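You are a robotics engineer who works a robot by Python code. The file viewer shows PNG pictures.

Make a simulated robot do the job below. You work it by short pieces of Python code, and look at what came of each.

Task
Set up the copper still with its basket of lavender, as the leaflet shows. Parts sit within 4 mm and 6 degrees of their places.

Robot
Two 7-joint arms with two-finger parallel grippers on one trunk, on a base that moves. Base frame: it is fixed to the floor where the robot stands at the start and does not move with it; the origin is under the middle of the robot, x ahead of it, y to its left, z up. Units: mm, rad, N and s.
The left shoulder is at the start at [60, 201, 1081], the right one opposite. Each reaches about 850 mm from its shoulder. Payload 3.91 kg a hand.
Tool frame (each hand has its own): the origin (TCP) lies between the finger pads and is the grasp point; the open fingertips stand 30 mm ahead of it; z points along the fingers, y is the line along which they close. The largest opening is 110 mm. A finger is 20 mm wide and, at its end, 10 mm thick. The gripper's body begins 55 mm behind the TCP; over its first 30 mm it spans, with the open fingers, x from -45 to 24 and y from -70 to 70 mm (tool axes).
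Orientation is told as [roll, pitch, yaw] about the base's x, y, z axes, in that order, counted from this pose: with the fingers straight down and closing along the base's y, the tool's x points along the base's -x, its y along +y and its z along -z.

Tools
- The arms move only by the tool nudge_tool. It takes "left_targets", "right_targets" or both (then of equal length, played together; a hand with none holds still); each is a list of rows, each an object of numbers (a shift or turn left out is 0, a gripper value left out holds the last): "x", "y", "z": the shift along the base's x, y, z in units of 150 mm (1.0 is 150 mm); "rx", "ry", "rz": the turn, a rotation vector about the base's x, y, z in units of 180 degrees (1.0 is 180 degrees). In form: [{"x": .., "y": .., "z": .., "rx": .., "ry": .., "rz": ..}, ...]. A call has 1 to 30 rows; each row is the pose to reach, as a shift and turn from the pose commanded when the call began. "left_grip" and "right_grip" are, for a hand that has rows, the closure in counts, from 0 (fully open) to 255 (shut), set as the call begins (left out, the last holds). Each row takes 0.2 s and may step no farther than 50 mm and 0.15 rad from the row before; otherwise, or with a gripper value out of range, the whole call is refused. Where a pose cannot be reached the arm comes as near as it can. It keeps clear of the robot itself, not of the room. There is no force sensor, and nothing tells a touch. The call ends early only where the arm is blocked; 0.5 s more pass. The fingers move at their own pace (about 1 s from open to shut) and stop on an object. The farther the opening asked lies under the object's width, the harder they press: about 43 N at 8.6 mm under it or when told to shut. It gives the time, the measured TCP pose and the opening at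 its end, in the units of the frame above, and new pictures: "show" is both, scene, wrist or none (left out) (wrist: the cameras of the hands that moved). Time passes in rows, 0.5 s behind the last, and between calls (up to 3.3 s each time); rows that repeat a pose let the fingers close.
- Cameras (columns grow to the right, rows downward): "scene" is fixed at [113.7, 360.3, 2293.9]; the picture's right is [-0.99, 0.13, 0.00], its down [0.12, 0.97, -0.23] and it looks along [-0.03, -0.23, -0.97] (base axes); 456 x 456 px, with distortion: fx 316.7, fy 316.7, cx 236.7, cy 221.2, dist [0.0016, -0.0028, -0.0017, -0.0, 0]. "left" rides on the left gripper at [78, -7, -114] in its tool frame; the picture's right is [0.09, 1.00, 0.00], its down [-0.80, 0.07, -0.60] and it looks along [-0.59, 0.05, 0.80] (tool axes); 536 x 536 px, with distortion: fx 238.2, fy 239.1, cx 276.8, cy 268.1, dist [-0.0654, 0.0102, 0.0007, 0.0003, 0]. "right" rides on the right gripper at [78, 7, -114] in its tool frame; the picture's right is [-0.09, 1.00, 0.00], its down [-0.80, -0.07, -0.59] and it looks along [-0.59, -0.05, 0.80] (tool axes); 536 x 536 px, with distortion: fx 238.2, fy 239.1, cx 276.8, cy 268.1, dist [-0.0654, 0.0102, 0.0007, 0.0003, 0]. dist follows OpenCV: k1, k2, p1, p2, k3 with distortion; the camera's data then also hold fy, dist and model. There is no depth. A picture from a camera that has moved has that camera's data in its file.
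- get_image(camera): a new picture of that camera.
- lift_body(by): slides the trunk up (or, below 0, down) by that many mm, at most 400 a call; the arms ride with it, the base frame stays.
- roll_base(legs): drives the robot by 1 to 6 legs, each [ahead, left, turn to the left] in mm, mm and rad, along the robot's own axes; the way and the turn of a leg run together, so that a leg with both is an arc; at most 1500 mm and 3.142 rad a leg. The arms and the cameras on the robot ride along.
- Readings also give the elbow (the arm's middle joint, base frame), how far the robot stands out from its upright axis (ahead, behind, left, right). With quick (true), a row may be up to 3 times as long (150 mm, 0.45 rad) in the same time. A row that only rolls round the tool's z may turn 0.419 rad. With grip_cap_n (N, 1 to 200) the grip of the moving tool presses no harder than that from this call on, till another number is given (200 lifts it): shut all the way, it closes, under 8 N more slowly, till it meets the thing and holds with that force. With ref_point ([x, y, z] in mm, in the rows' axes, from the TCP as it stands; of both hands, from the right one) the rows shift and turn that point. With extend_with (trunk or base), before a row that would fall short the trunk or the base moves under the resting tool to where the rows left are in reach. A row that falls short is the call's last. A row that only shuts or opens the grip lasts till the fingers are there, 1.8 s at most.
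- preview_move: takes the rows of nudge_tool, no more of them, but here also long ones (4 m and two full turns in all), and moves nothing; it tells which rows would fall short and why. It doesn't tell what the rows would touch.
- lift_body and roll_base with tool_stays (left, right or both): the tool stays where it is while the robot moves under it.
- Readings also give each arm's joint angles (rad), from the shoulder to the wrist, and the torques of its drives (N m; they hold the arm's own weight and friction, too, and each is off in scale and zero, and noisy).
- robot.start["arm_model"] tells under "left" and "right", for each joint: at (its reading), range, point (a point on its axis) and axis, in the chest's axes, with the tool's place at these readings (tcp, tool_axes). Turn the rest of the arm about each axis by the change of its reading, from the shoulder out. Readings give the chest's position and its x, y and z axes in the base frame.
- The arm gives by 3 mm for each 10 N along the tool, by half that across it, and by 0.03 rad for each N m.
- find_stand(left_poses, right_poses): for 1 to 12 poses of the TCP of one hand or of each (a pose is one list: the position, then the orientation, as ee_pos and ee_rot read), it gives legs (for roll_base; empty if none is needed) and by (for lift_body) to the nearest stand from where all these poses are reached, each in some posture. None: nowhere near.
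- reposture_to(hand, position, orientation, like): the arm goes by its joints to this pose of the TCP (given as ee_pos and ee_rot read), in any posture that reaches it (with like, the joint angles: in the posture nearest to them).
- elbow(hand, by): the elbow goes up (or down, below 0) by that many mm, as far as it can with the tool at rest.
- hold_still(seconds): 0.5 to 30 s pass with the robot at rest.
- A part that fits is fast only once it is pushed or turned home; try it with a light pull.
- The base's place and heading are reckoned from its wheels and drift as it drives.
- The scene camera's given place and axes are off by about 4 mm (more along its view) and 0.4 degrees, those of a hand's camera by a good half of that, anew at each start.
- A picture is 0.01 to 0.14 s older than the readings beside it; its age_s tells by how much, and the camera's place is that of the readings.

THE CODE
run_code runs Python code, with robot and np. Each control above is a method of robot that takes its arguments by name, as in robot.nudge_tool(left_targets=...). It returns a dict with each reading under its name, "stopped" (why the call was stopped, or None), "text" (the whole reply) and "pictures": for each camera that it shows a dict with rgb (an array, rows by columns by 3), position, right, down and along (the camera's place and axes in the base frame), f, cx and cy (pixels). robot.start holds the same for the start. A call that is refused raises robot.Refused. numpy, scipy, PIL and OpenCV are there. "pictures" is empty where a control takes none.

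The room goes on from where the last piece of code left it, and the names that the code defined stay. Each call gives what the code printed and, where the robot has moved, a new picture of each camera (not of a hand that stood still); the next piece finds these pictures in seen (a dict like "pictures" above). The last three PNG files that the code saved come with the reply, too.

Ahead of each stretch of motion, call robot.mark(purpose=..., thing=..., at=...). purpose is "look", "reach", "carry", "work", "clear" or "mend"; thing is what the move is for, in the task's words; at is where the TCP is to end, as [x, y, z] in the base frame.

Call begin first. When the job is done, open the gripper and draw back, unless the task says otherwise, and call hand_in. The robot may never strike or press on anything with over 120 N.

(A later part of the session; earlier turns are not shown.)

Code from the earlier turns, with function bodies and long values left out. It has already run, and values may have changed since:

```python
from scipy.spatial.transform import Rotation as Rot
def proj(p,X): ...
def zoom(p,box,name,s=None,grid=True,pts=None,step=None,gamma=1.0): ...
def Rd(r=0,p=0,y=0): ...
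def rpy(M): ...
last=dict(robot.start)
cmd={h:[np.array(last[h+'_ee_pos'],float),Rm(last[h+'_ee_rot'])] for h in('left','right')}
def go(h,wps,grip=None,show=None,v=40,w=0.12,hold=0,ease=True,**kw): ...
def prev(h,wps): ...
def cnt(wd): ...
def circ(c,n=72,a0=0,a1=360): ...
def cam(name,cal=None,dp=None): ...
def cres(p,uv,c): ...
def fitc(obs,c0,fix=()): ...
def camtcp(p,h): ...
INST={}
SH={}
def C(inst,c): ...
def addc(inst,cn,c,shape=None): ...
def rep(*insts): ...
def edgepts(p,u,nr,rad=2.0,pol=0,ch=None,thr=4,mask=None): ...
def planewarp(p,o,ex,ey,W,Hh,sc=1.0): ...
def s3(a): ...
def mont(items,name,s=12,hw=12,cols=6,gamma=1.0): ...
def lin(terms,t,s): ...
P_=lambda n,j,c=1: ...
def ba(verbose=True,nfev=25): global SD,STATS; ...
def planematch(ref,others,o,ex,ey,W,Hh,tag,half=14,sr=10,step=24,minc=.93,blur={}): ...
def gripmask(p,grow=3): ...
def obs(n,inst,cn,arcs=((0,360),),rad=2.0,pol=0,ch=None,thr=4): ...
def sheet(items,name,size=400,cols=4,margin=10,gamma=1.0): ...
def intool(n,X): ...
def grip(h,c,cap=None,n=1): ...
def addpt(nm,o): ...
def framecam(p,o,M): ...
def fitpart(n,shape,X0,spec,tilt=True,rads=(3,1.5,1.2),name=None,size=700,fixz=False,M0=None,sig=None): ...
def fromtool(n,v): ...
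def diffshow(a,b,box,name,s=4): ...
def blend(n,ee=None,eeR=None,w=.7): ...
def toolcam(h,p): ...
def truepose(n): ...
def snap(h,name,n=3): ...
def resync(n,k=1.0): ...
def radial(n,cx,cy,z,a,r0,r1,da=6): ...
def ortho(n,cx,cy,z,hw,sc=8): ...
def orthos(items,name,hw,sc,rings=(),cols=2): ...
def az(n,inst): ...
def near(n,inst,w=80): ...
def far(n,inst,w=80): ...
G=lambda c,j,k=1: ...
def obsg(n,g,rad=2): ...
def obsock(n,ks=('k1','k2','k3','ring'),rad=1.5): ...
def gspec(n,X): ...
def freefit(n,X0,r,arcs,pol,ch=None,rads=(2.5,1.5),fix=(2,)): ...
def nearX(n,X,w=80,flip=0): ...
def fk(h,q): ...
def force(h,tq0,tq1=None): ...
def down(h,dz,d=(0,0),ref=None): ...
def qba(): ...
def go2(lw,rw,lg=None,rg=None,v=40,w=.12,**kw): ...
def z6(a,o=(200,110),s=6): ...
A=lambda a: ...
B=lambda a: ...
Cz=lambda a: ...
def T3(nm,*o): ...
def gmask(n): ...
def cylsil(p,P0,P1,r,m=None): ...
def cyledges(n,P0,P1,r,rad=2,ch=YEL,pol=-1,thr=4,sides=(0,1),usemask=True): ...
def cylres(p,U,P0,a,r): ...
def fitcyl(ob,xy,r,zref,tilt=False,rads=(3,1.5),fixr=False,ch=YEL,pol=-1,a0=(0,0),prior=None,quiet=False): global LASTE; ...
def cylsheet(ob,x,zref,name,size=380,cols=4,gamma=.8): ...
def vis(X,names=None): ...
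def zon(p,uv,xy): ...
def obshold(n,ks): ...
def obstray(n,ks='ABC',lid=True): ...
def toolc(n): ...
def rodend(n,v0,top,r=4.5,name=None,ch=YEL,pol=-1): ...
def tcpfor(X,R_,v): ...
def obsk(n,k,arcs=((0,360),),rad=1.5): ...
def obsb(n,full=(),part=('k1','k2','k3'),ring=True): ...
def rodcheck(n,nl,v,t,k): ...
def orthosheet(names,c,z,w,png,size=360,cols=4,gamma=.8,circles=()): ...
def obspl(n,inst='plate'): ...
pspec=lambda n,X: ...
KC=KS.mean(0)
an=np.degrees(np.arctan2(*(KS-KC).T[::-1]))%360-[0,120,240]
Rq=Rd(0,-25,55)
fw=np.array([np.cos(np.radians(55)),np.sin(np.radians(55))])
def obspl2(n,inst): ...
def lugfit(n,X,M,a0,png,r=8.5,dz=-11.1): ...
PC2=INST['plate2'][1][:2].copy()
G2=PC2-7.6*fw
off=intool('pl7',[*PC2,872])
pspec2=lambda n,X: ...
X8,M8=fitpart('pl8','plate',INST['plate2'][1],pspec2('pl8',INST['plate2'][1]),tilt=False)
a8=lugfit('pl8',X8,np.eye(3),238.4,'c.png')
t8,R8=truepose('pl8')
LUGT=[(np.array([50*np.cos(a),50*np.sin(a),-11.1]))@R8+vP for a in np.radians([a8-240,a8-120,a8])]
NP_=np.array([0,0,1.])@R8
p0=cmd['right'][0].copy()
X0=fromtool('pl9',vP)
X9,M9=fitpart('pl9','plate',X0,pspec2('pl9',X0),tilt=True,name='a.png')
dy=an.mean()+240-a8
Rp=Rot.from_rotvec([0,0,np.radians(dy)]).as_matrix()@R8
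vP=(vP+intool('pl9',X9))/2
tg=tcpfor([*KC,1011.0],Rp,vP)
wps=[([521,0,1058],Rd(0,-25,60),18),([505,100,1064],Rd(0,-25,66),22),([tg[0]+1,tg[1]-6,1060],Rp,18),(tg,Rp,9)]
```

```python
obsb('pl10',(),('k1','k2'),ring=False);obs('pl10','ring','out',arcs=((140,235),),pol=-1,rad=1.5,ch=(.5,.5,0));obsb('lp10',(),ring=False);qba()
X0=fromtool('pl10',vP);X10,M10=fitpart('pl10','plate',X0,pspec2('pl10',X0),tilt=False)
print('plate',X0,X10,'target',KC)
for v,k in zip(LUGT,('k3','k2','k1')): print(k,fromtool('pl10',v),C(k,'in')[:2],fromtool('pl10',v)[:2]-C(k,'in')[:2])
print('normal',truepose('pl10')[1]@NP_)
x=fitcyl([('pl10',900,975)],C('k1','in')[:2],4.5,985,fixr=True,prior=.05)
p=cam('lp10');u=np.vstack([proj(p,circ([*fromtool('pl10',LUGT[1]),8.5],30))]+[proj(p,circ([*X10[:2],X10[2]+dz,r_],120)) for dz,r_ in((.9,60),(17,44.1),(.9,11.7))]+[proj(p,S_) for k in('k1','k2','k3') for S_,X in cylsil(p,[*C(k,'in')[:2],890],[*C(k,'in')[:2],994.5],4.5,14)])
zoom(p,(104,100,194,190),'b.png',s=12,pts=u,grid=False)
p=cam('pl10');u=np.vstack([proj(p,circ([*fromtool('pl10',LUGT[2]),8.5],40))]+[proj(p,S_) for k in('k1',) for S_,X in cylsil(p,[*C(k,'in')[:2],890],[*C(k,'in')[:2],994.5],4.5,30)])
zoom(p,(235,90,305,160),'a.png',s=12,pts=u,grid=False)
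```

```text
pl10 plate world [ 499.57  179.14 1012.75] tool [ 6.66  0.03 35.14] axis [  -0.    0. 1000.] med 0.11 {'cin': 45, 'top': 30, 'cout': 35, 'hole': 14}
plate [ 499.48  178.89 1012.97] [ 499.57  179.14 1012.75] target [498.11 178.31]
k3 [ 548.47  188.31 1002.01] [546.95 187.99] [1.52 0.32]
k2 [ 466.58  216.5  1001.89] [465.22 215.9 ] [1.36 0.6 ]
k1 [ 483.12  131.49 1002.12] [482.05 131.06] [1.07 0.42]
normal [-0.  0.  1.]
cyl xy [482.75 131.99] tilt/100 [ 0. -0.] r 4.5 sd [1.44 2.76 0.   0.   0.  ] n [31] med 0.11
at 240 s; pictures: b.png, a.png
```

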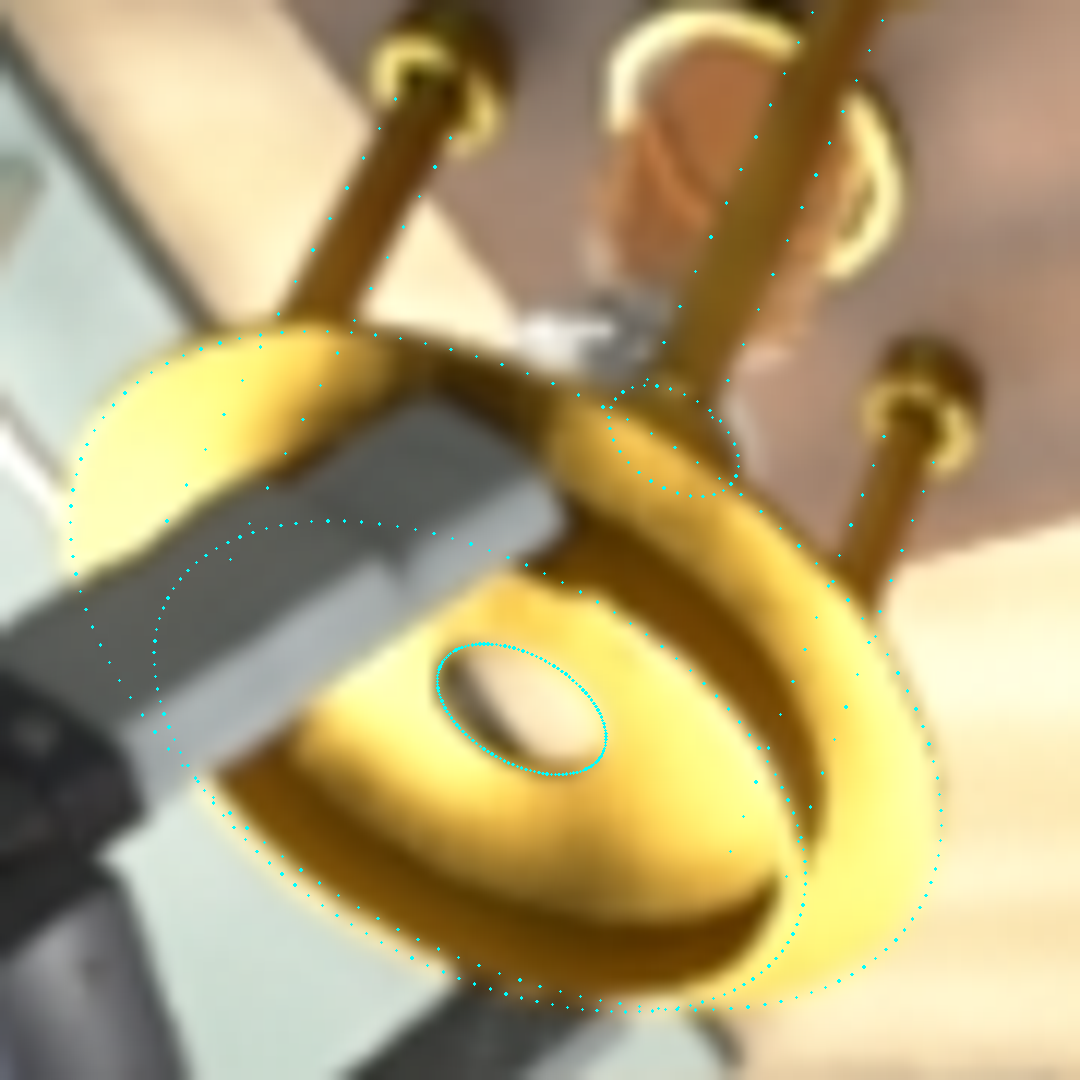

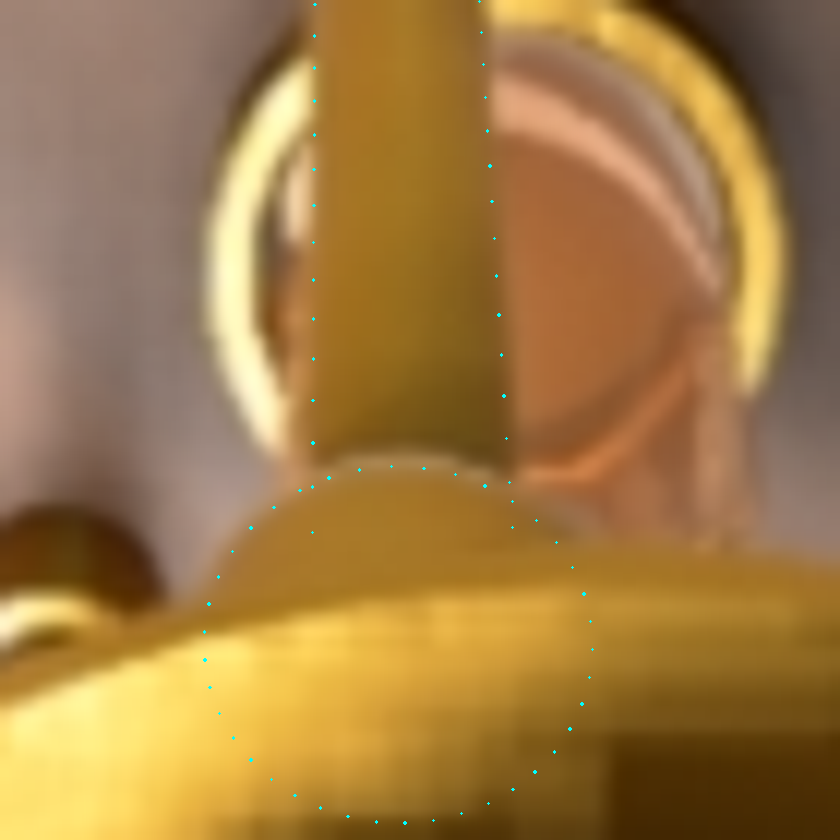

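```python
tq0=last['right_joint torques'];p0=cmd['right'][0].copy()
r=go('right',[(p0+[-1.4,-.6,-3],None,3),(p0+[-1.4,-.6,-12],None,5)],ease=False);f=force('right',tq0)
snap('right','pl11');obsb('pl11',(),('k1','k2'),ring=False);obs('pl11','ring','out',arcs=((140,235),),pol=-1,rad=1.5,ch=(.5,.5,0));qba()
X0=fromtool('pl11',vP);X11,M11=fitpart('pl11','plate',X0,pspec2('pl11',X0),tilt=False)
for v,k in zip(LUGT,('k3','k2','k1')): print(k,fromtool('pl11',v),fromtool('pl11',v)[:2]-C(k,'in')[:2])
diffshow('pl10','pl11',(170,20,400,290),'a.png',4)
```

```text
right pos [ 494.4  171.  1034.8] rpy° [ -0.63 -24.75  67.55] w 87.8 err [1.06 1.01 1.33] | q [-0.49, 0.89, 0.35, 1.59, -0.62, 0.61, -0.0] elbow [351.8, -156.2, 1379.4] chest [61.4, 1.8, 1135.0] stopped None t 241.1
force on tool ~ [2.2 0.7 0.1] moment [0.07 0.16 0.19]
pl11 true-cmd [1.09 0.3  1.55] rot [-2.76 -3.53 -3.88] tq [-4.78, -14.74, 3.92, -4.69, 0.14, -0.34, 0.13]
pl11 plate world [ 497.71  178.35 1000.48] tool [ 6.62  0.09 35.2 ] axis [  -0.      0.01 1000.  ] med 0.13 {'cin': 46, 'top': 29, 'cout': 35, 'hole': 13}
k3 [546.65 187.48 989.91] [-0.31 -0.52]
k2 [464.73 215.58 989.56] [-0.5  -0.33]
k1 [481.36 130.59 989.85] [-0.7  -0.49]
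at 241 s; pictures: scene, right, a.png
```

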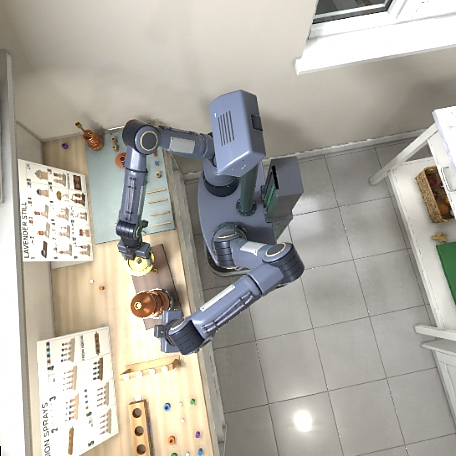

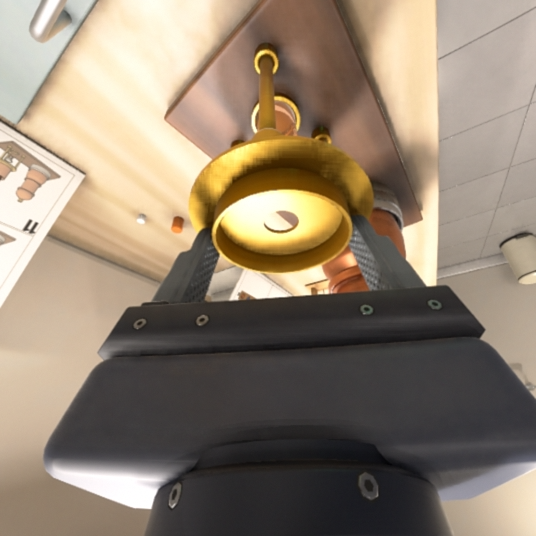

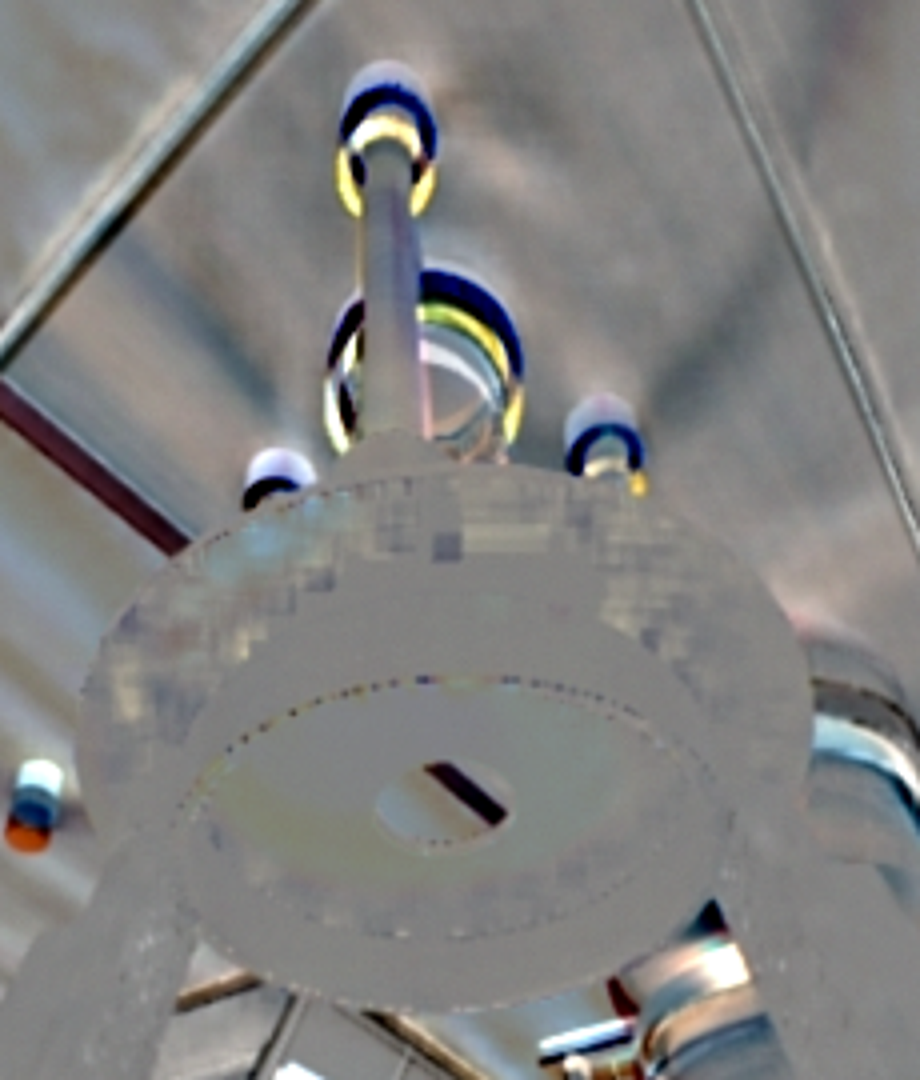

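```python
robot.mark(purpose='work',thing='brass plate: press home',at=[495,171,1030])
f=down('right',9.5,(.5,.4),ref=tq0)
snap('right','pl12');obsb('pl12',(),('k1',),ring=False);obs('pl12','ring','out',arcs=((140,235),),pol=-1,rad=1.5,ch=(.5,.5,0));qba()
X0=fromtool('pl12',vP);X12,M12=fitpart('pl12','plate',X0,pspec2('pl12',X0),tilt=True)
diffshow('pl11','pl12',(170,20,400,290),'a.png',4)
```

```text
right pos [ 494.3  171.9 1030.8] rpy° [ -0.46 -25.21  67.49] w 87.8 err [0.46 1.51 6.83] | q [-0.49, 0.9, 0.35, 1.6, -0.63, 0.59, -0.0] elbow [351.4, -157.9, 1378.4] chest [60.8, 1.4, 1135.2] stopped None t 242.0
moved -4.0
force on tool ~ [ 1.2 -0.4 10.8] moment [0.05 0.15 0.09]
pl12 true-cmd [0.37 0.86 7.17] rot [ 5.41 -4.27 -4.03] tq [-3.42, -9.6, 2.01, -2.1, 0.05, 0.31, 0.05]
pl12 plate world [497.81 178.82 996.73] tool [ 6.82 -0.02 34.85] axis [  -1.15    1.21 1000.  ] med 0.1 {'cin': 45, 'top': 28, 'cout': 35, 'hole': 13}
at 242 s; pictures: scene, right, a.png
```

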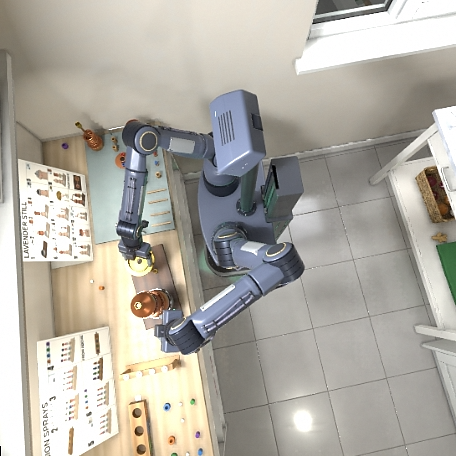

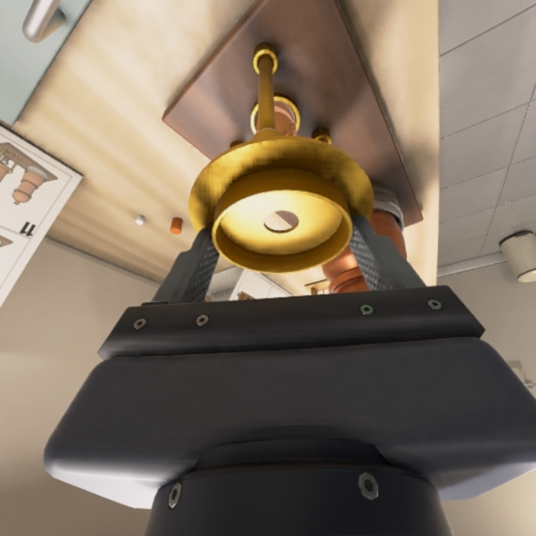

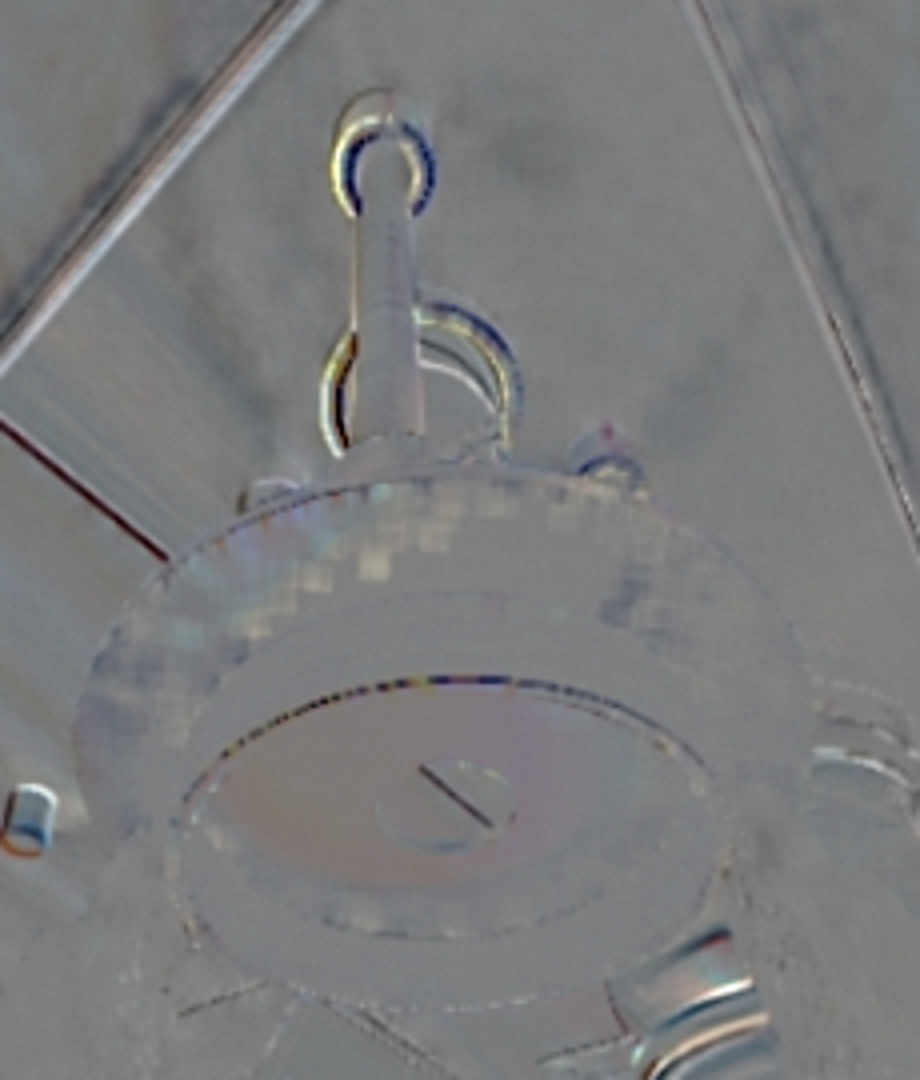

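```python
robot.mark(purpose='work',thing='brass plate: light pull',at=[495,171,1033])
f=down('right',-9.5,(0,0),ref=tq0)
snap('right','pl13');diffshow('pl12','pl13',(170,20,400,290),'a.png',3)
# shell and coil from the pictures I already have
addc('shell','in',[*INST['shell'][1][:2],966.9,37])
sheet([(n,'shell') for n in('rc1','rc2','rb1','ra1','fn3','rb2')],'b.png',size=500,cols=3,gamma=.7)
```

```text
right pos [ 493.3  171.8 1034.9] rpy° [ -0.52 -24.81  67.44] w 87.8 err [-0.54  1.41  1.43] | q [-0.49, 0.89, 0.35, 1.59, -0.62, 0.61, -0.01] elbow [349.8, -156.6, 1378.7] chest [61.3, 1.7, 1134.9] stopped None t 242.8
moved 4.1
force on tool ~ [-0.2 -0.8 -0.2] moment [ 0.23 -0.17 -0.05]
pl13 true-cmd [-0.68  0.59  1.2 ] rot [-1.93 -2.23 -5.43] tq [-4.42, -14.58, 4.18, -5.61, 0.05, -0.5, 0.0]
at 243 s; pictures: scene, right, a.png, b.png
```

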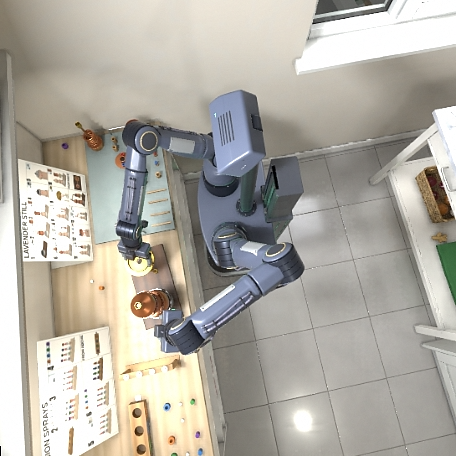

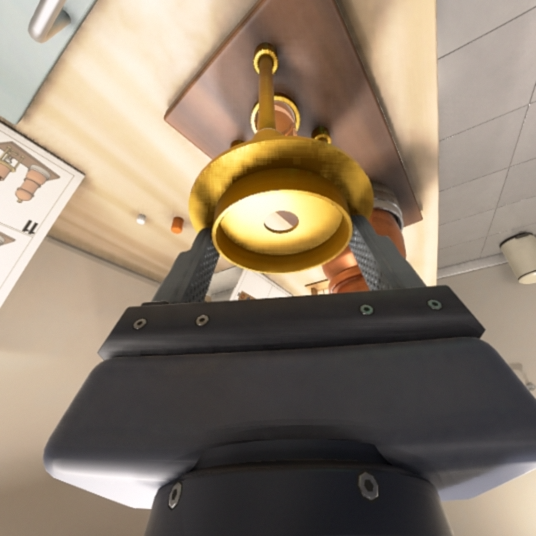

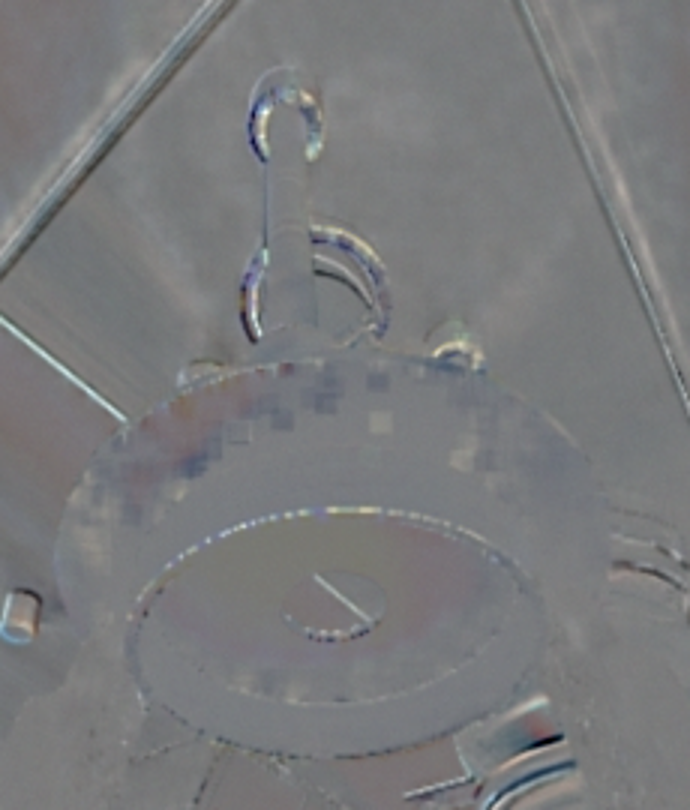

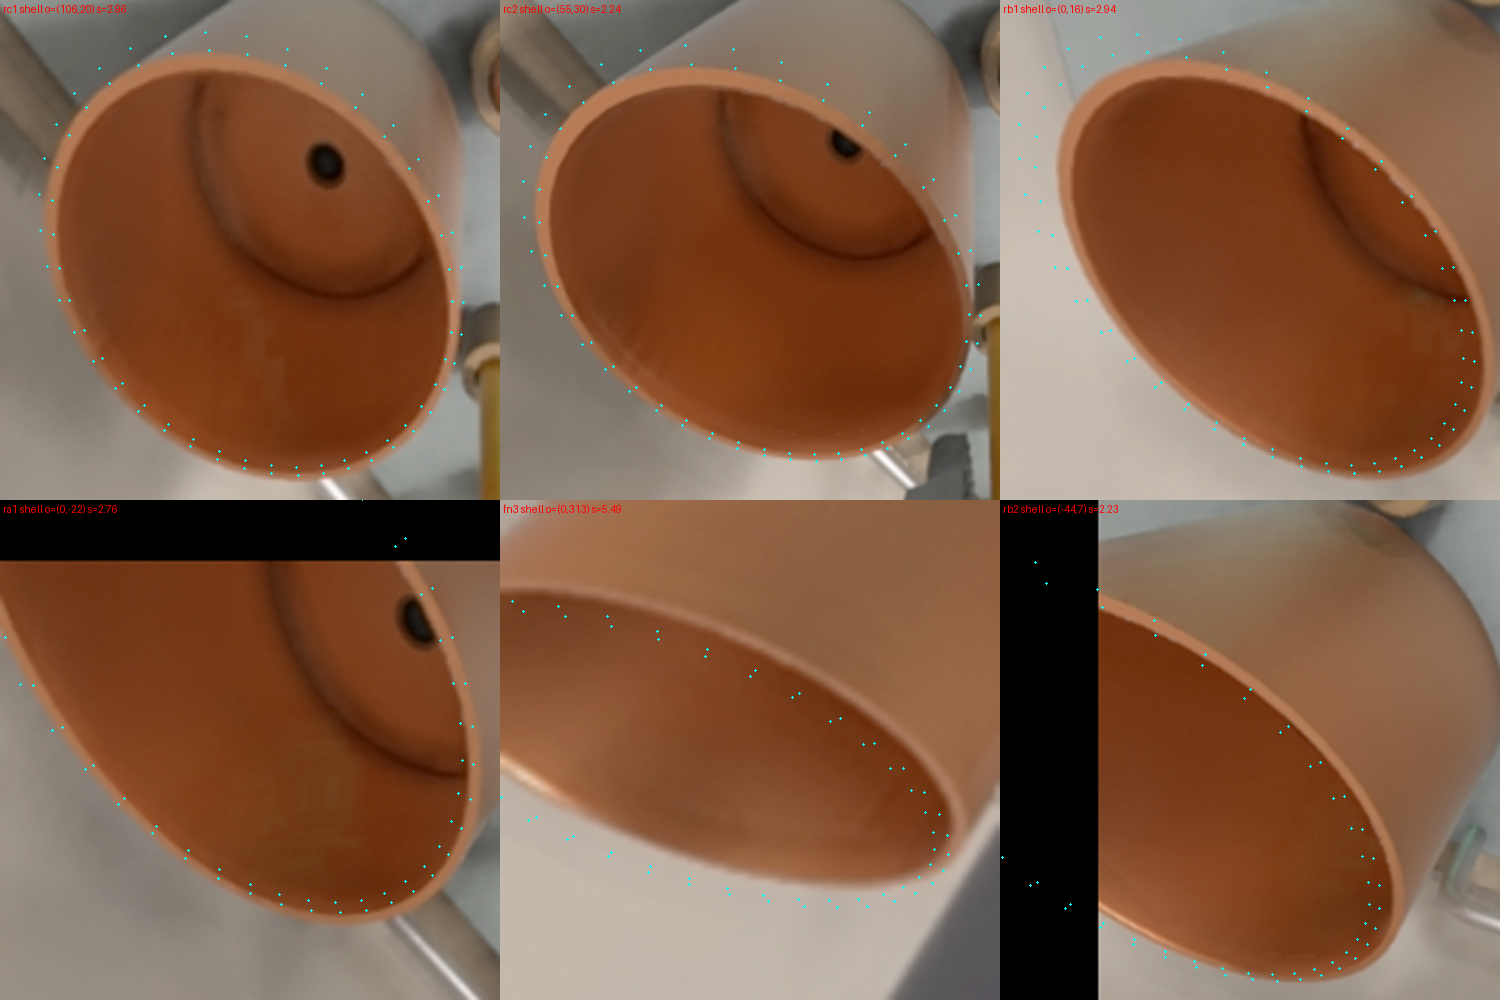

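```python
def plloc(n):
    obsb(n,(),('k1',),ring=False);obs(n,'ring','out',arcs=((140,235),),pol=-1,rad=1.5,ch=(.5,.5,0));obs(n,'k2','out',arcs=near(n,'k2',70),pol=-1,rad=1.5,ch=(.5,.5,0));qba()
    X0=fromtool(n,vP);X,M=fitpart(n,'plate',X0,pspec2(n,X0),tilt=True)
    print([np.round(fromtool(n,v)[:2]-C(k,'in')[:2],1) for v,k in zip(LUGT,('k3','k2','k1'))]);return X
X13=plloc('pl13');d=KC-X13[:2];print(d)
robot.mark(purpose='mend',thing='brass plate: lift clear and press home again',at=[495,171,1030])
p0=cmd['right'][0].copy();R_=Rot.from_rotvec([0,0,.004]).as_matrix()@cmd['right'][1]
r=go('right',[(p0+[d[0]*.8,d[1]*.8,9],R_,5)],ease=False)
snap('right','pl14');X14=plloc('pl14')
```

```text
pl13 plate world [ 497.39  178.35 1000.52] tool [ 6.75  0.01 34.87] axis [ -1.69   3.79 999.99] med 0.11 {'cin': 45, 'top': 26, 'cout': 35, 'hole': 14}
[array([-0.5, -0.4]), array([-0.6,  0. ]), array([-1. , -0.2])]
[ 0.73 -0.04]
right pos [ 495.6  170.8 1043.9] rpy° [ -0.4  -24.64  67.95] w 87.8 err [1.18 0.44 1.43] | q [-0.49, 0.88, 0.37, 1.57, -0.61, 0.65, -0.03] elbow [349.5, -158.9, 1379.3] chest [61.3, 1.7, 1135.0] stopped None t 243.5
pl14 true-cmd [0.75 0.09 1.24] rot [-3.8   0.79  0.17] tq [-4.02, -14.7, 4.52, -6.01, 0.12, -0.53, -0.01]
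pl14 plate world [ 498.53  178.29 1009.62] tool [ 6.78  0.   34.83] axis [  2.11   5.51 999.98] med 0.1 {'cin': 45, 'top': 26, 'cout': 35, 'hole': 14}
[array([0.5, 0.1]), array([ 0.1, -0.3]), array([ 0.5, -0.3])]
at 244 s; pictures: scene, right
```

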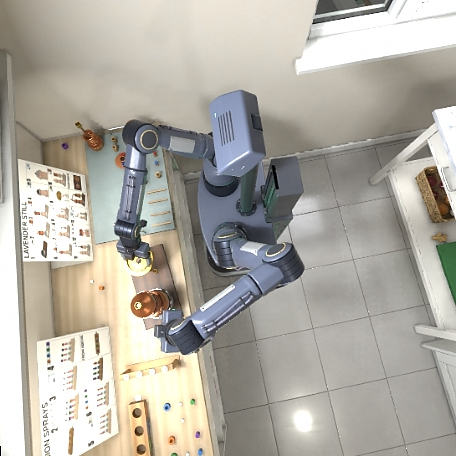

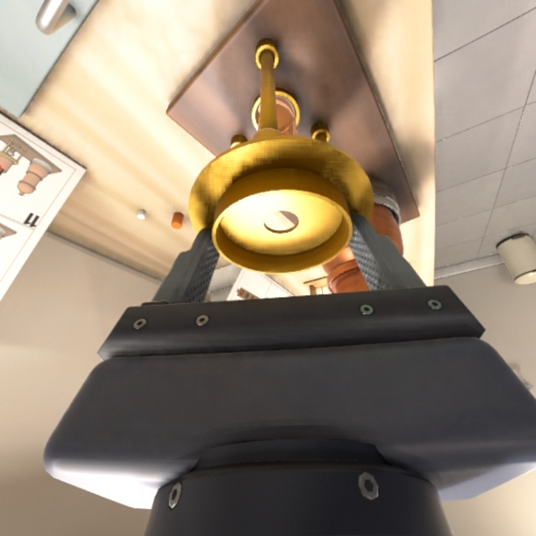

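```python
robot.mark(purpose='work',thing='brass plate: press home',at=[495,171,1030])
tq0=last['right_joint torques'];p0=cmd['right'][0].copy()
r=go('right',[(p0+[-.3,.1,-23],None,5)],ease=False);f=force('right',tq0)
snap('right','pl15');X15=plloc('pl15')
```

```text
right pos [ 496.   173.  1029.9] rpy° [ -0.52 -25.5   68.01] w 87.8 err [ 1.88  2.54 10.43] | q [-0.48, 0.9, 0.35, 1.59, -0.62, 0.59, -0.02] elbow [356.8, -154.2, 1378.0] chest [59.3, 0.5, 1134.8] stopped None t 244.8
force on tool ~ [ 0.9 -0.4 16.6] moment [0.05 0.23 0.1 ]
pl15 true-cmd [ 1.87  1.43 10.63] rot [ 9.33 -6.93  0.64] tq [-2.53, -6.78, 1.12, -1.06, 0.07, 0.87, -0.01]
pl15 plate world [499.03 178.92 996.87] tool [ 6.33  0.07 33.57] axis [  -1.99   -0.68 1000.  ] med 0.1 {'cin': 47, 'top': 27, 'cout': 33, 'hole': 13}
[array([1.2, 0.9]), array([0.8, 0.5]), array([1.3, 0.4])]
at 245 s; pictures: scene, right
```

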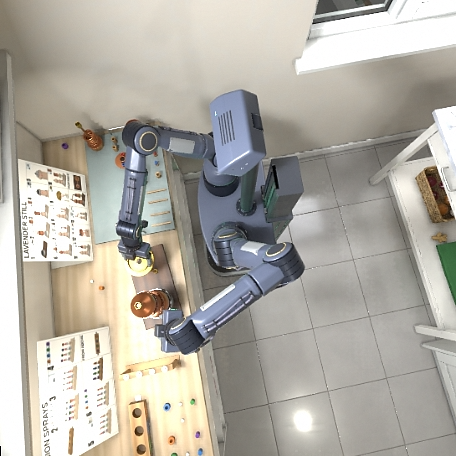

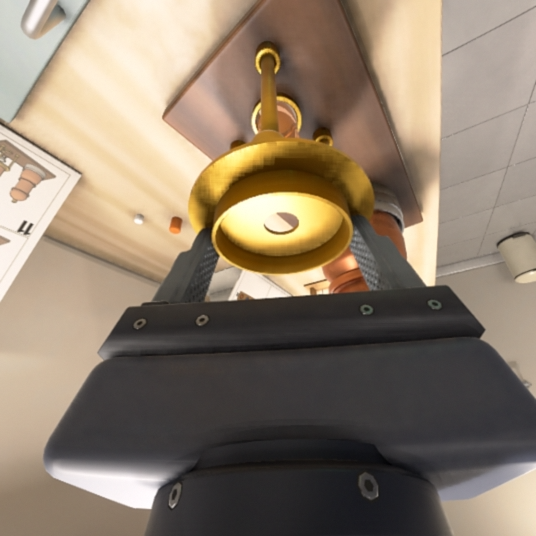

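```python
robot.mark(purpose='work',thing='brass plate: light pull',at=[495,171,1032])
f=down('right',-11.5,(0,0),ref=tq0)
snap('right','pl16');X16=plloc('pl16')
```

```text
right pos [ 494.8  171.8 1031.9] rpy° [ -0.34 -24.52  67.9 ] w 87.8 err [0.68 1.34 0.93] | q [-0.49, 0.9, 0.35, 1.58, -0.62, 0.62, -0.02] elbow [353.2, -154.7, 1373.6] chest [60.5, 1.4, 1135.3] stopped None t 245.6
moved 2.0
force on tool ~ [-0.4 -1.6  0.5] moment [0.22 0.16 0.15]
pl16 true-cmd [0.82 0.95 0.8 ] rot [-5.07  1.93  0.09] tq [-4.73, -14.59, 4.28, -6.27, 0.02, -0.65, 0.03]
pl16 plate world [498.96 178.91 999.1 ] tool [ 6.18 -0.02 33.66] axis [  0.88   3.44 999.99] med 0.11 {'cin': 47, 'top': 26, 'cout': 33, 'hole': 14}
[array([1. , 0.6]), array([0.6, 0.3]), array([0.9, 0.2])]
at 246 s; pictures: scene
```

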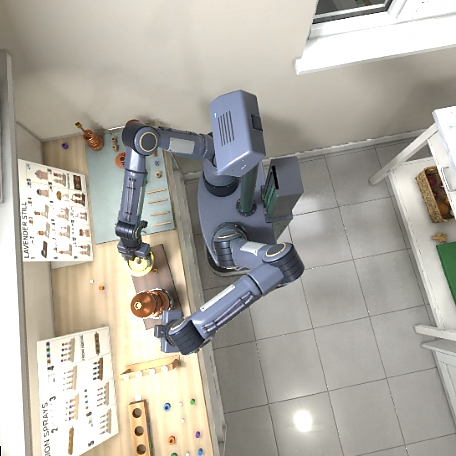

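```python
robot.mark(purpose='mend',thing='brass plate: lift clear and press home again',at=[495,171,1030])
d=KC-X16[:2];p0=cmd['right'][0].copy()
r=go('right',[(p0+[d[0],d[1],20],None,8)],ease=False)
snap('right','pl17');X17=plloc('pl17')
d=KC-X17[:2];print(d)
if np.linalg.norm(d)<2.5:
    robot.mark(purpose='work',thing='brass plate: press home',at=[495,171,1028])
    tq0=last['right_joint torques'];p0=cmd['right'][0].copy();h=X17[2]-996.8
    r=go('right',[(p0+[d[0],d[1],-(h-11)],None,7),(p0+[d[0],d[1],-h],None,5),(p0+[d[0]-.8,d[1]-1.8,-h-20],None,6)],ease=False);f=force('right',tq0)
    snap('right','pl18');X18=plloc('pl18')
```

```text
right pos [ 494.7  169.5 1053.7] rpy° [ -0.52 -24.64  67.95] w 87.8 err [ 1.44 -0.36  2.73] | q [-0.49, 0.86, 0.38, 1.57, -0.6, 0.66, -0.04] elbow [343.7, -163.4, 1382.9] chest [60.4, 1.3, 1135.5] stopped None t 246.5
pl17 true-cmd [ 1.24 -0.85  2.67] rot [-4.29 -0.83 -0.22] tq [-4.09, -14.47, 4.36, -6.28, 0.11, -0.54, 0.0]
pl17 plate world [ 497.53  177.09 1020.49] tool [ 6.17 -0.02 33.71] axis [  -0.84    2.87 1000.  ] med 0.08 {'cin': 47, 'top': 28, 'cout': 33, 'hole': 13}
[array([-0.5, -1.2]), array([-0.9, -1.6]), array([-0.5, -1.7])]
[0.58 1.22]
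right pos [ 494.2  172.7 1029.3] rpy° [ -0.17 -26.18  67.9 ] w 87.8 err [ 1.16  3.42 22.02] | q [-0.48, 0.9, 0.35, 1.6, -0.62, 0.57, -0.03] elbow [352.5, -160.2, 1371.3] chest [60.0, -0.2, 1135.3] stopped None t 248.4
force on tool ~ [ 6.   5.  38.5] moment [-0.78  1.11  0.14]
pl18 true-cmd [ 1.18  2.69 22.17] rot [22.93 -6.51  1.36] tq [0.43, 3.18, -3.63, 7.08, -0.14, 2.99, -0.16]
pl18 plate world [497.68 179.85 996.69] tool [ 6.19 -0.11 33.25] axis [ -3.45  -0.08 999.99] med 0.11 {'cin': 46, 'top': 27, 'cout': 33, 'hole': 13}
[array([-0.3,  2.1]), array([-0.7,  1.6]), array([-0.1,  1.6])]
at 248 s; pictures: scene
```

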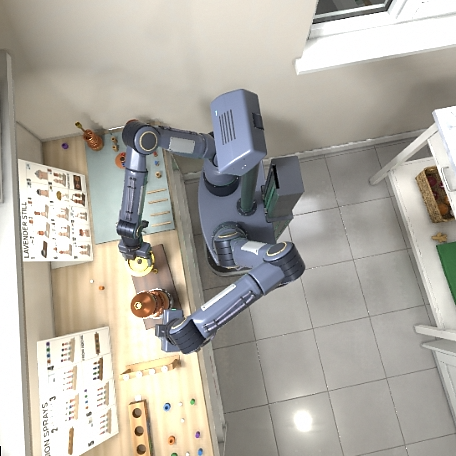

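```python
robot.mark(purpose='work',thing='brass plate: light pull',at=[495,171,1031])
p0=cmd['right'][0].copy()
r=go('right',[(p0+[.8,1.0,21.7],None,8)],ease=False);f=force('right',tq0)
snap('right','pl19');X19=plloc('pl19')
```

```text
right pos [ 494.7  170.4 1029.7] rpy° [ -0.23 -24.58  67.95] w 87.8 err [0.86 0.12 0.72] | q [-0.49, 0.9, 0.35, 1.59, -0.61, 0.61, -0.03] elbow [353.0, -155.6, 1376.6] chest [61.8, 1.3, 1135.0] stopped None t 249.4
force on tool ~ [2.5 1.6 0.6] moment [-0.17  0.75  0.35]
pl19 true-cmd [ 0.73 -0.38  0.93] rot [-3.32  2.85  1.04] tq [-4.72, -15.03, 3.69, -5.38, -0.08, -0.52, 0.09]
pl19 plate world [498.05 177.64 997.58] tool [ 6.14 -0.05 33.26] axis [ -2.52   7.07 999.97] med 0.1 {'cin': 47, 'top': 26, 'cout': 33, 'hole': 14}
[array([ 0. , -0.5]), array([-0.4, -0.9]), array([ 0.1, -1. ])]
at 249 s; pictures: scene
```

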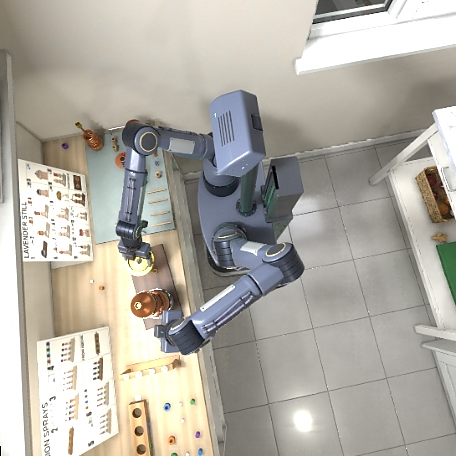

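```python
robot.mark(purpose='carry',thing='brass plate onto the rods',at=[494.7,171,1029])
f=down('right',2.2,(0,.6),ref=tq0)
robot.mark(purpose='clear',thing='brass plate',at=[492,160,1085])
grip('right',cnt(100))
snap('right','pl20')
c,e=fitc([('rc1',[(106+x/2.96-.5,20+y/2.96-.5) for x,y in((208,54),(100,92),(45,225),(100,370),(290,480),(420,425),(460,310),(400,160),(300,78))]),('rb1',[((x-1000)/2.94-.5,16+y/2.94-.5) for x,y in((1180,60),(1085,90),(1058,180),(1130,340),(1260,445),(1380,478),(1470,445),(1498,370),(1440,210),(1320,100))])],[492,-445,965,38.5]);print(c,e)
INST['shell'][1]=c[:3].copy();SH[('shell','top')]=np.array([0,c[3]]);SH[('shell','in')]=np.array([0,c[3]-2.2])
for it in range(2):
    for n in('rc1','rc2','rb1','ra1','ra2','rb2','fn3'):
        obs(n,'shell','in',pol=1,rad=3-it,ch=(.3,.4,.3));obs(n,'shell','top',arcs=near(n,'shell',40),pol=-1,rad=2.5-it,ch=(1,0,-1))
    qba();rep('shell')
sheet([(n,'shell') for n in('rc1','rc2','rb1','ra1','fn3','rb2')],'b.png',size=500,cols=3,gamma=.7)
```

```text
right pos [ 494.7  170.8 1029.5] rpy° [ -0.29 -24.81  67.95] w 87.8 err [ 0.86 -0.08  2.72] | q [-0.49, 0.9, 0.35, 1.59, -0.61, 0.6, -0.03] elbow [354.1, -159.0, 1375.6] chest [61.7, 1.0, 1135.4] stopped None t 250.1
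moved -0.2
force on tool ~ [ 0.9 -0.   3.9] moment [-0.17  0.2  -0.02]
right pos [ 495.8  171.6 1030.2] rpy° [ -0.17 -24.98  67.9 ] w 99.4 err [1.96 0.72 3.42] | q [-0.49, 0.9, 0.35, 1.59, -0.61, 0.6, -0.03] elbow [354.1, -159.0, 1375.6] chest [61.8, 0.9, 1135.4] stopped None t 250.8
pl20 true-cmd [ 1.73 -0.15  3.5 ] rot [3.49 1.34 0.73] tq [-4.79, -11.68, 3.58, -3.09, 0.18, -0.05, 0.0]
[ 492.75 -449.31  961.11   40.1 ] 0.69
few edges fn3 shell top
shell xy [ 492.57 -449.25] sd [0.25 0.32] {'top': (961.9, 39.9), 'in': (961.9, 37.8)}
few edges fn3 shell top
shell xy [ 492.57 -449.25] sd [0.25 0.32] {'top': (961.8, 39.9), 'in': (961.9, 37.8)}
at 251 s; pictures: scene, right, b.png
```

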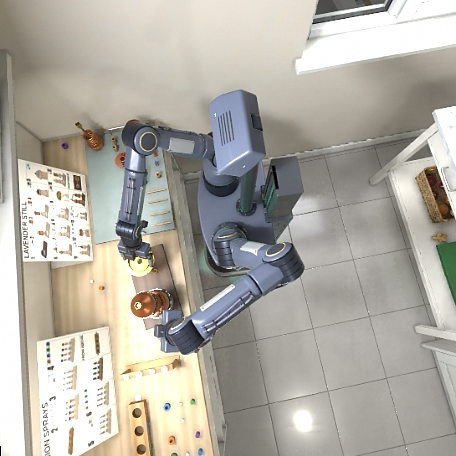

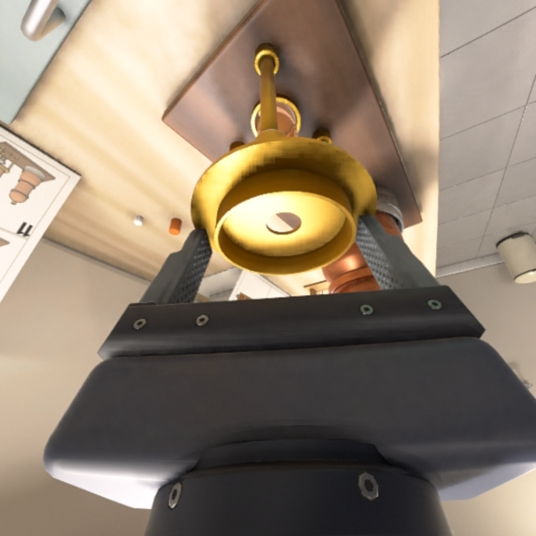

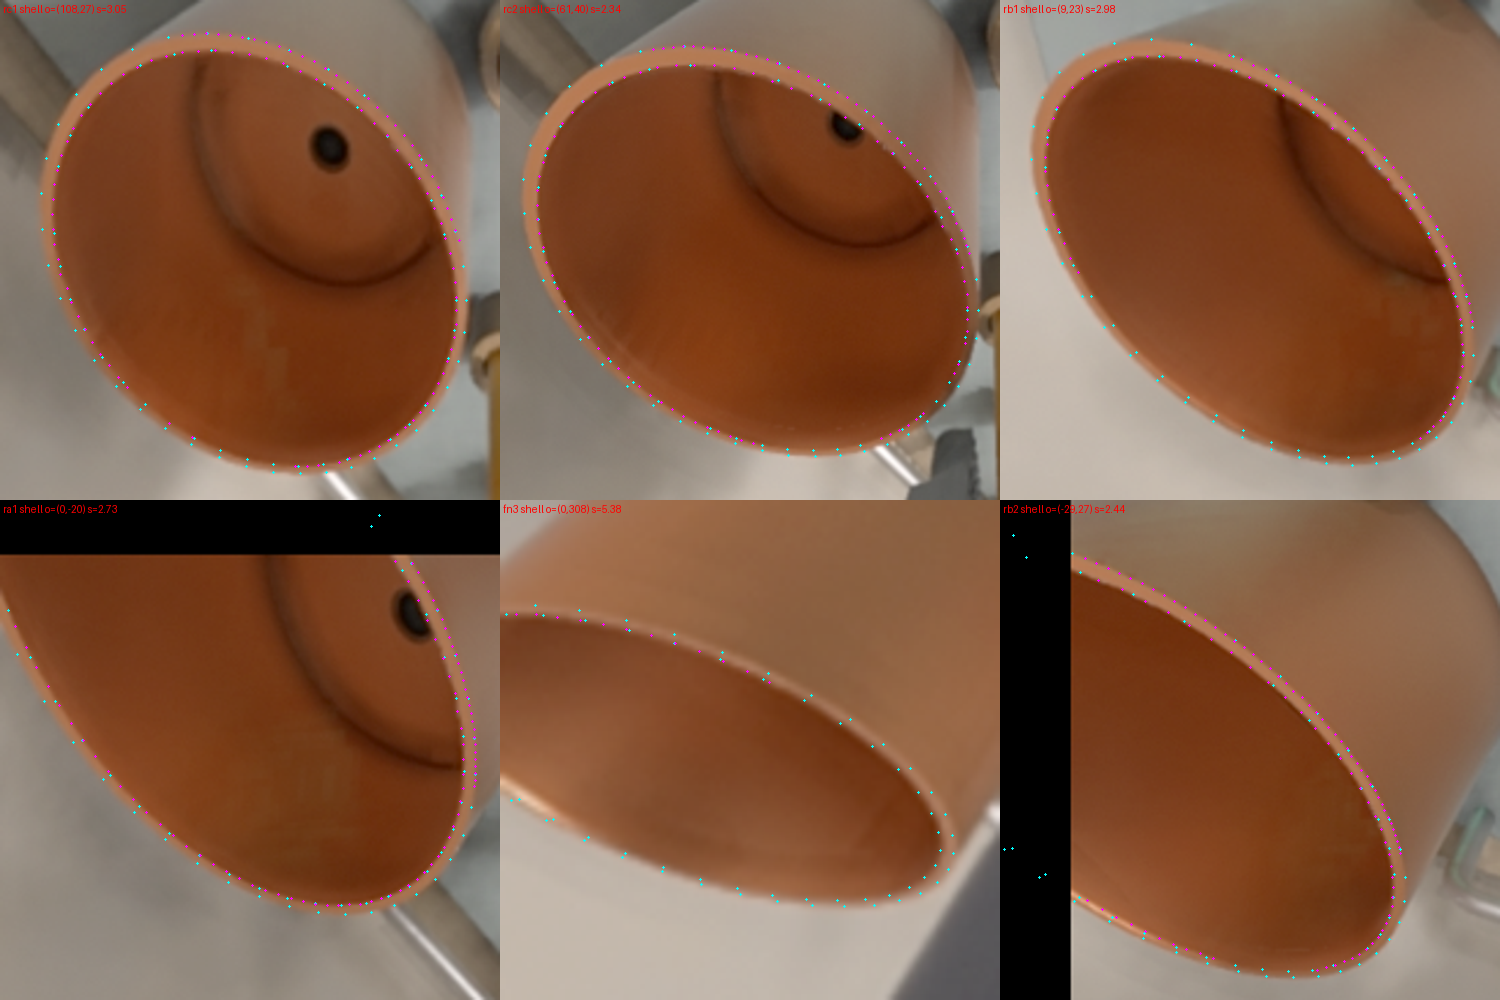

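```python
SHC=INST['shell'][1][:2].copy()
Rs=Rd(0,-15,-62);p0=cmd['right'][0].copy()
robot.mark(purpose='reach',thing='copper shell',at=[*SHC,955])
wps=[(p0+[0,0,38],None,14),(p0+[0,-30,55],Rd(0,-23,60),26),([500,-150,1070],Rd(0,-18,0)),([493,-400,1045],Rs),([*(SHC+[0,4]),1012],Rs,20)]
prev('right',wps+[([*SHC,955],Rs)])
r=go('right',wps,w=.135)
snap('right','sh1');snap('left','lp11')
def obssh(n,inst='shell'): obs(n,inst,'in',pol=1,rad=2.5,ch=(.3,.4,.3));obs(n,inst,'top',arcs=near(n,inst,40),pol=-1,rad=2,ch=(1,0,-1))
obssh('sh1');obsb('lp11',(),ring=False);qba();print(truepose('sh1')[0]-cmd['right'][0])
INST['plate3']=['plate',np.array([*KC,996.8])]
obspl2('lp11','plate3');qba();rep('plate3');sheet([('lp11','plate3'),('sh1','shell')],'a.png',size=600)
```

```text
every row is in reach
right pos [ 493.  -445.4 1012.3] rpy° [ -0.11 -15.01 -61.76] w 99.8 err [ 0.43 -0.15  0.3 ] | q [0.07, 0.41, -0.45, 1.79, -0.47, 0.64, 0.93] elbow [255.1, -317.2, 1424.3] chest [60.2, -0.9, 1134.7] stopped None t 256.8
sh1 true-cmd [0.51 0.22 0.58] rot [-0.98  1.66  3.76] tq [-3.49, -10.29, 0.63, -4.71, -0.14, 0.04, 0.07]
lp11 true-cmd [ 0.5  -0.48 -0.45] rot [ 0.34 -4.29  0.03] tq [0.3, 0.03, 3.01, -6.44, 0.29, -0.43, -0.1]
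[0.42 0.31 0.42]
plate3 xy [497.75 177.9 ] sd [1.47 1.46] {'out': (996.1, 60.2), 'hole': (996.9, 11.7), 'cout': (1013.0, 44.1), 'cin': (1013.1, 41.8), 'top': (997.0, 60.1)}
at 257 s; pictures: scene, right, a.png
```

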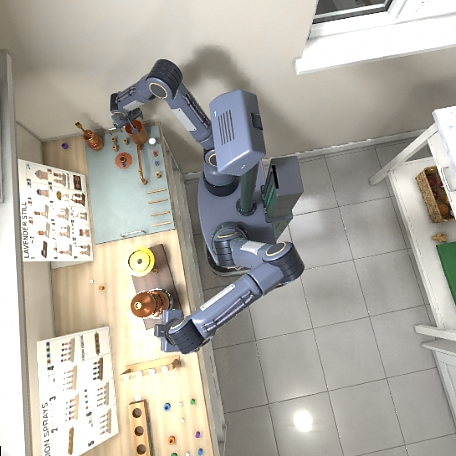

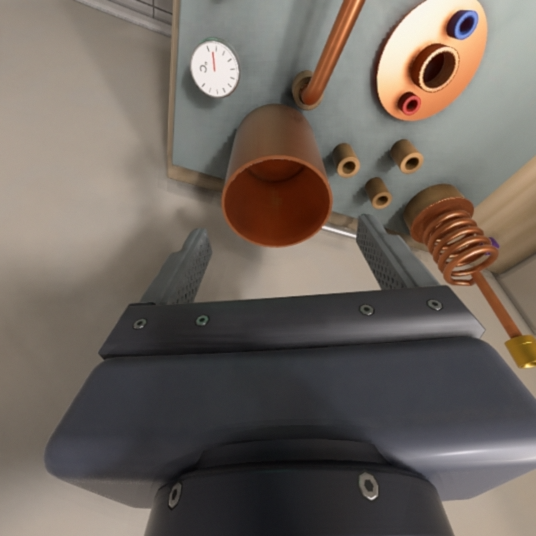

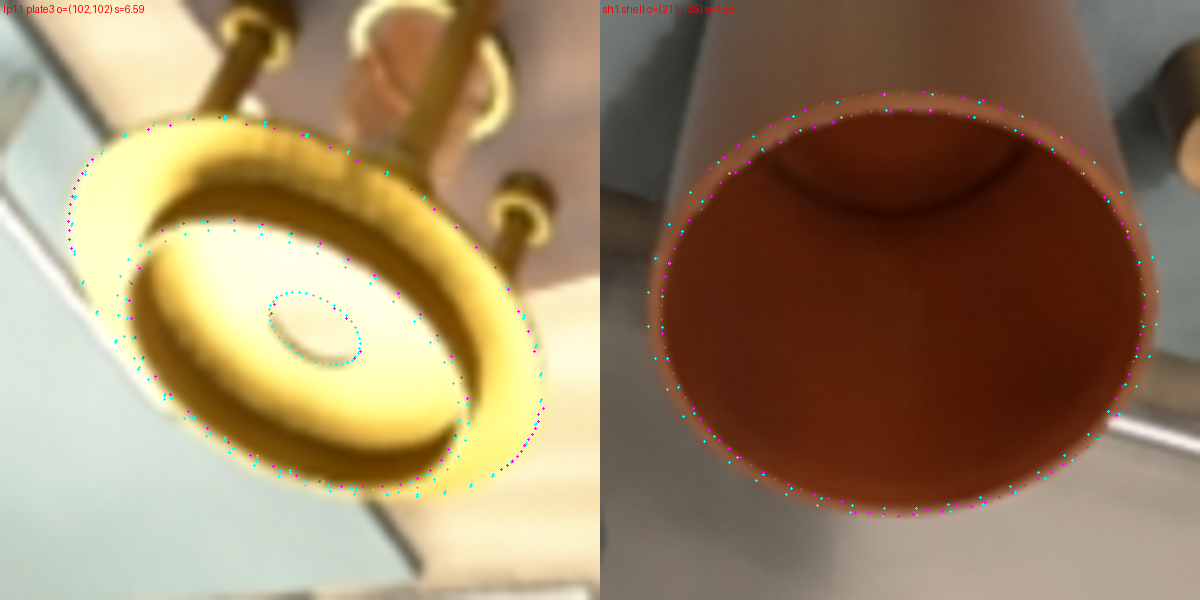

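```python
obs('pl20','plate3','cin',pol=1,arcs=far('pl20','plate3',100),rad=4);obspl2('pl20','plate3');obsb('pl20',(),('k1',),ring=False);obs('pl20','ring','out',arcs=((140,235),),pol=-1,rad=1.5,ch=(.5,.5,0));qba();rep('plate3')
obstray('sh1','ABC')
resync('sh1',.8);SHC=INST['shell'][1][:2].copy()
r=go('right',[([*SHC,992],Rs,16),([*SHC,954],Rs,14)])
snap('right','sh2');obssh('sh2');obstray('sh2','ABC')
off=intool('sh2',[*SHC,954]);print('shell in tool',off)
if abs(off[1])<2.2:
    grip('right',255,cap=16)
    snap('right','sh3')
    diffshow('sh2','sh3',(140,80,430,320),'a.png',3)
```

```text
few edges pl20 plate3 out
bad {('pl20', 'plate3', 'top'): 0.62}
plate3 xy [497.18 178.26] sd [0.27 0.29] {'out': (997.2, 60.2), 'hole': (998.0, 11.7), 'cout': (1014.2, 44.1), 'cin': (1014.1, 41.8), 'top': (997.6, 60.2)}
resync [0.22 0.33 0.54] [-0.73  2.82  4.27]
right pos [ 493.4 -448.3  954.4] rpy° [ -0.11 -14.95 -61.88] w 99.8 err [0.84 1.07 0.4 ] | q [0.13, 0.55, -0.46, 1.81, -0.47, 0.48, 0.95] elbow [293.3, -322.5, 1397.0] chest [60.3, -1.0, 1134.7] stopped None t 258.3
sh2 true-cmd [-0.16  1.26  0.23] rot [0.55 2.58 1.93] tq [-4.0, -11.38, 0.14, -4.02, -0.14, -0.11, 0.06]
shell in tool [-0.7  -0.25  0.39]
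right pos [ 492.4 -449.7  954.3] rpy° [ -0.11 -15.01 -61.88] w 78.1 err [-0.16 -0.33  0.3 ] | q [0.13, 0.54, -0.46, 1.81, -0.47, 0.48, 0.95] elbow [295.0, -322.3, 1400.2] chest [60.2, -0.9, 1134.7] stopped None t 260.5
sh3 true-cmd [-0.53 -0.06  0.63] rot [-0.64  1.99  1.79] tq [-3.79, -10.73, 0.49, -3.29, -0.02, 0.09, 0.06]
at 261 s; pictures: scene, right, a.png
```

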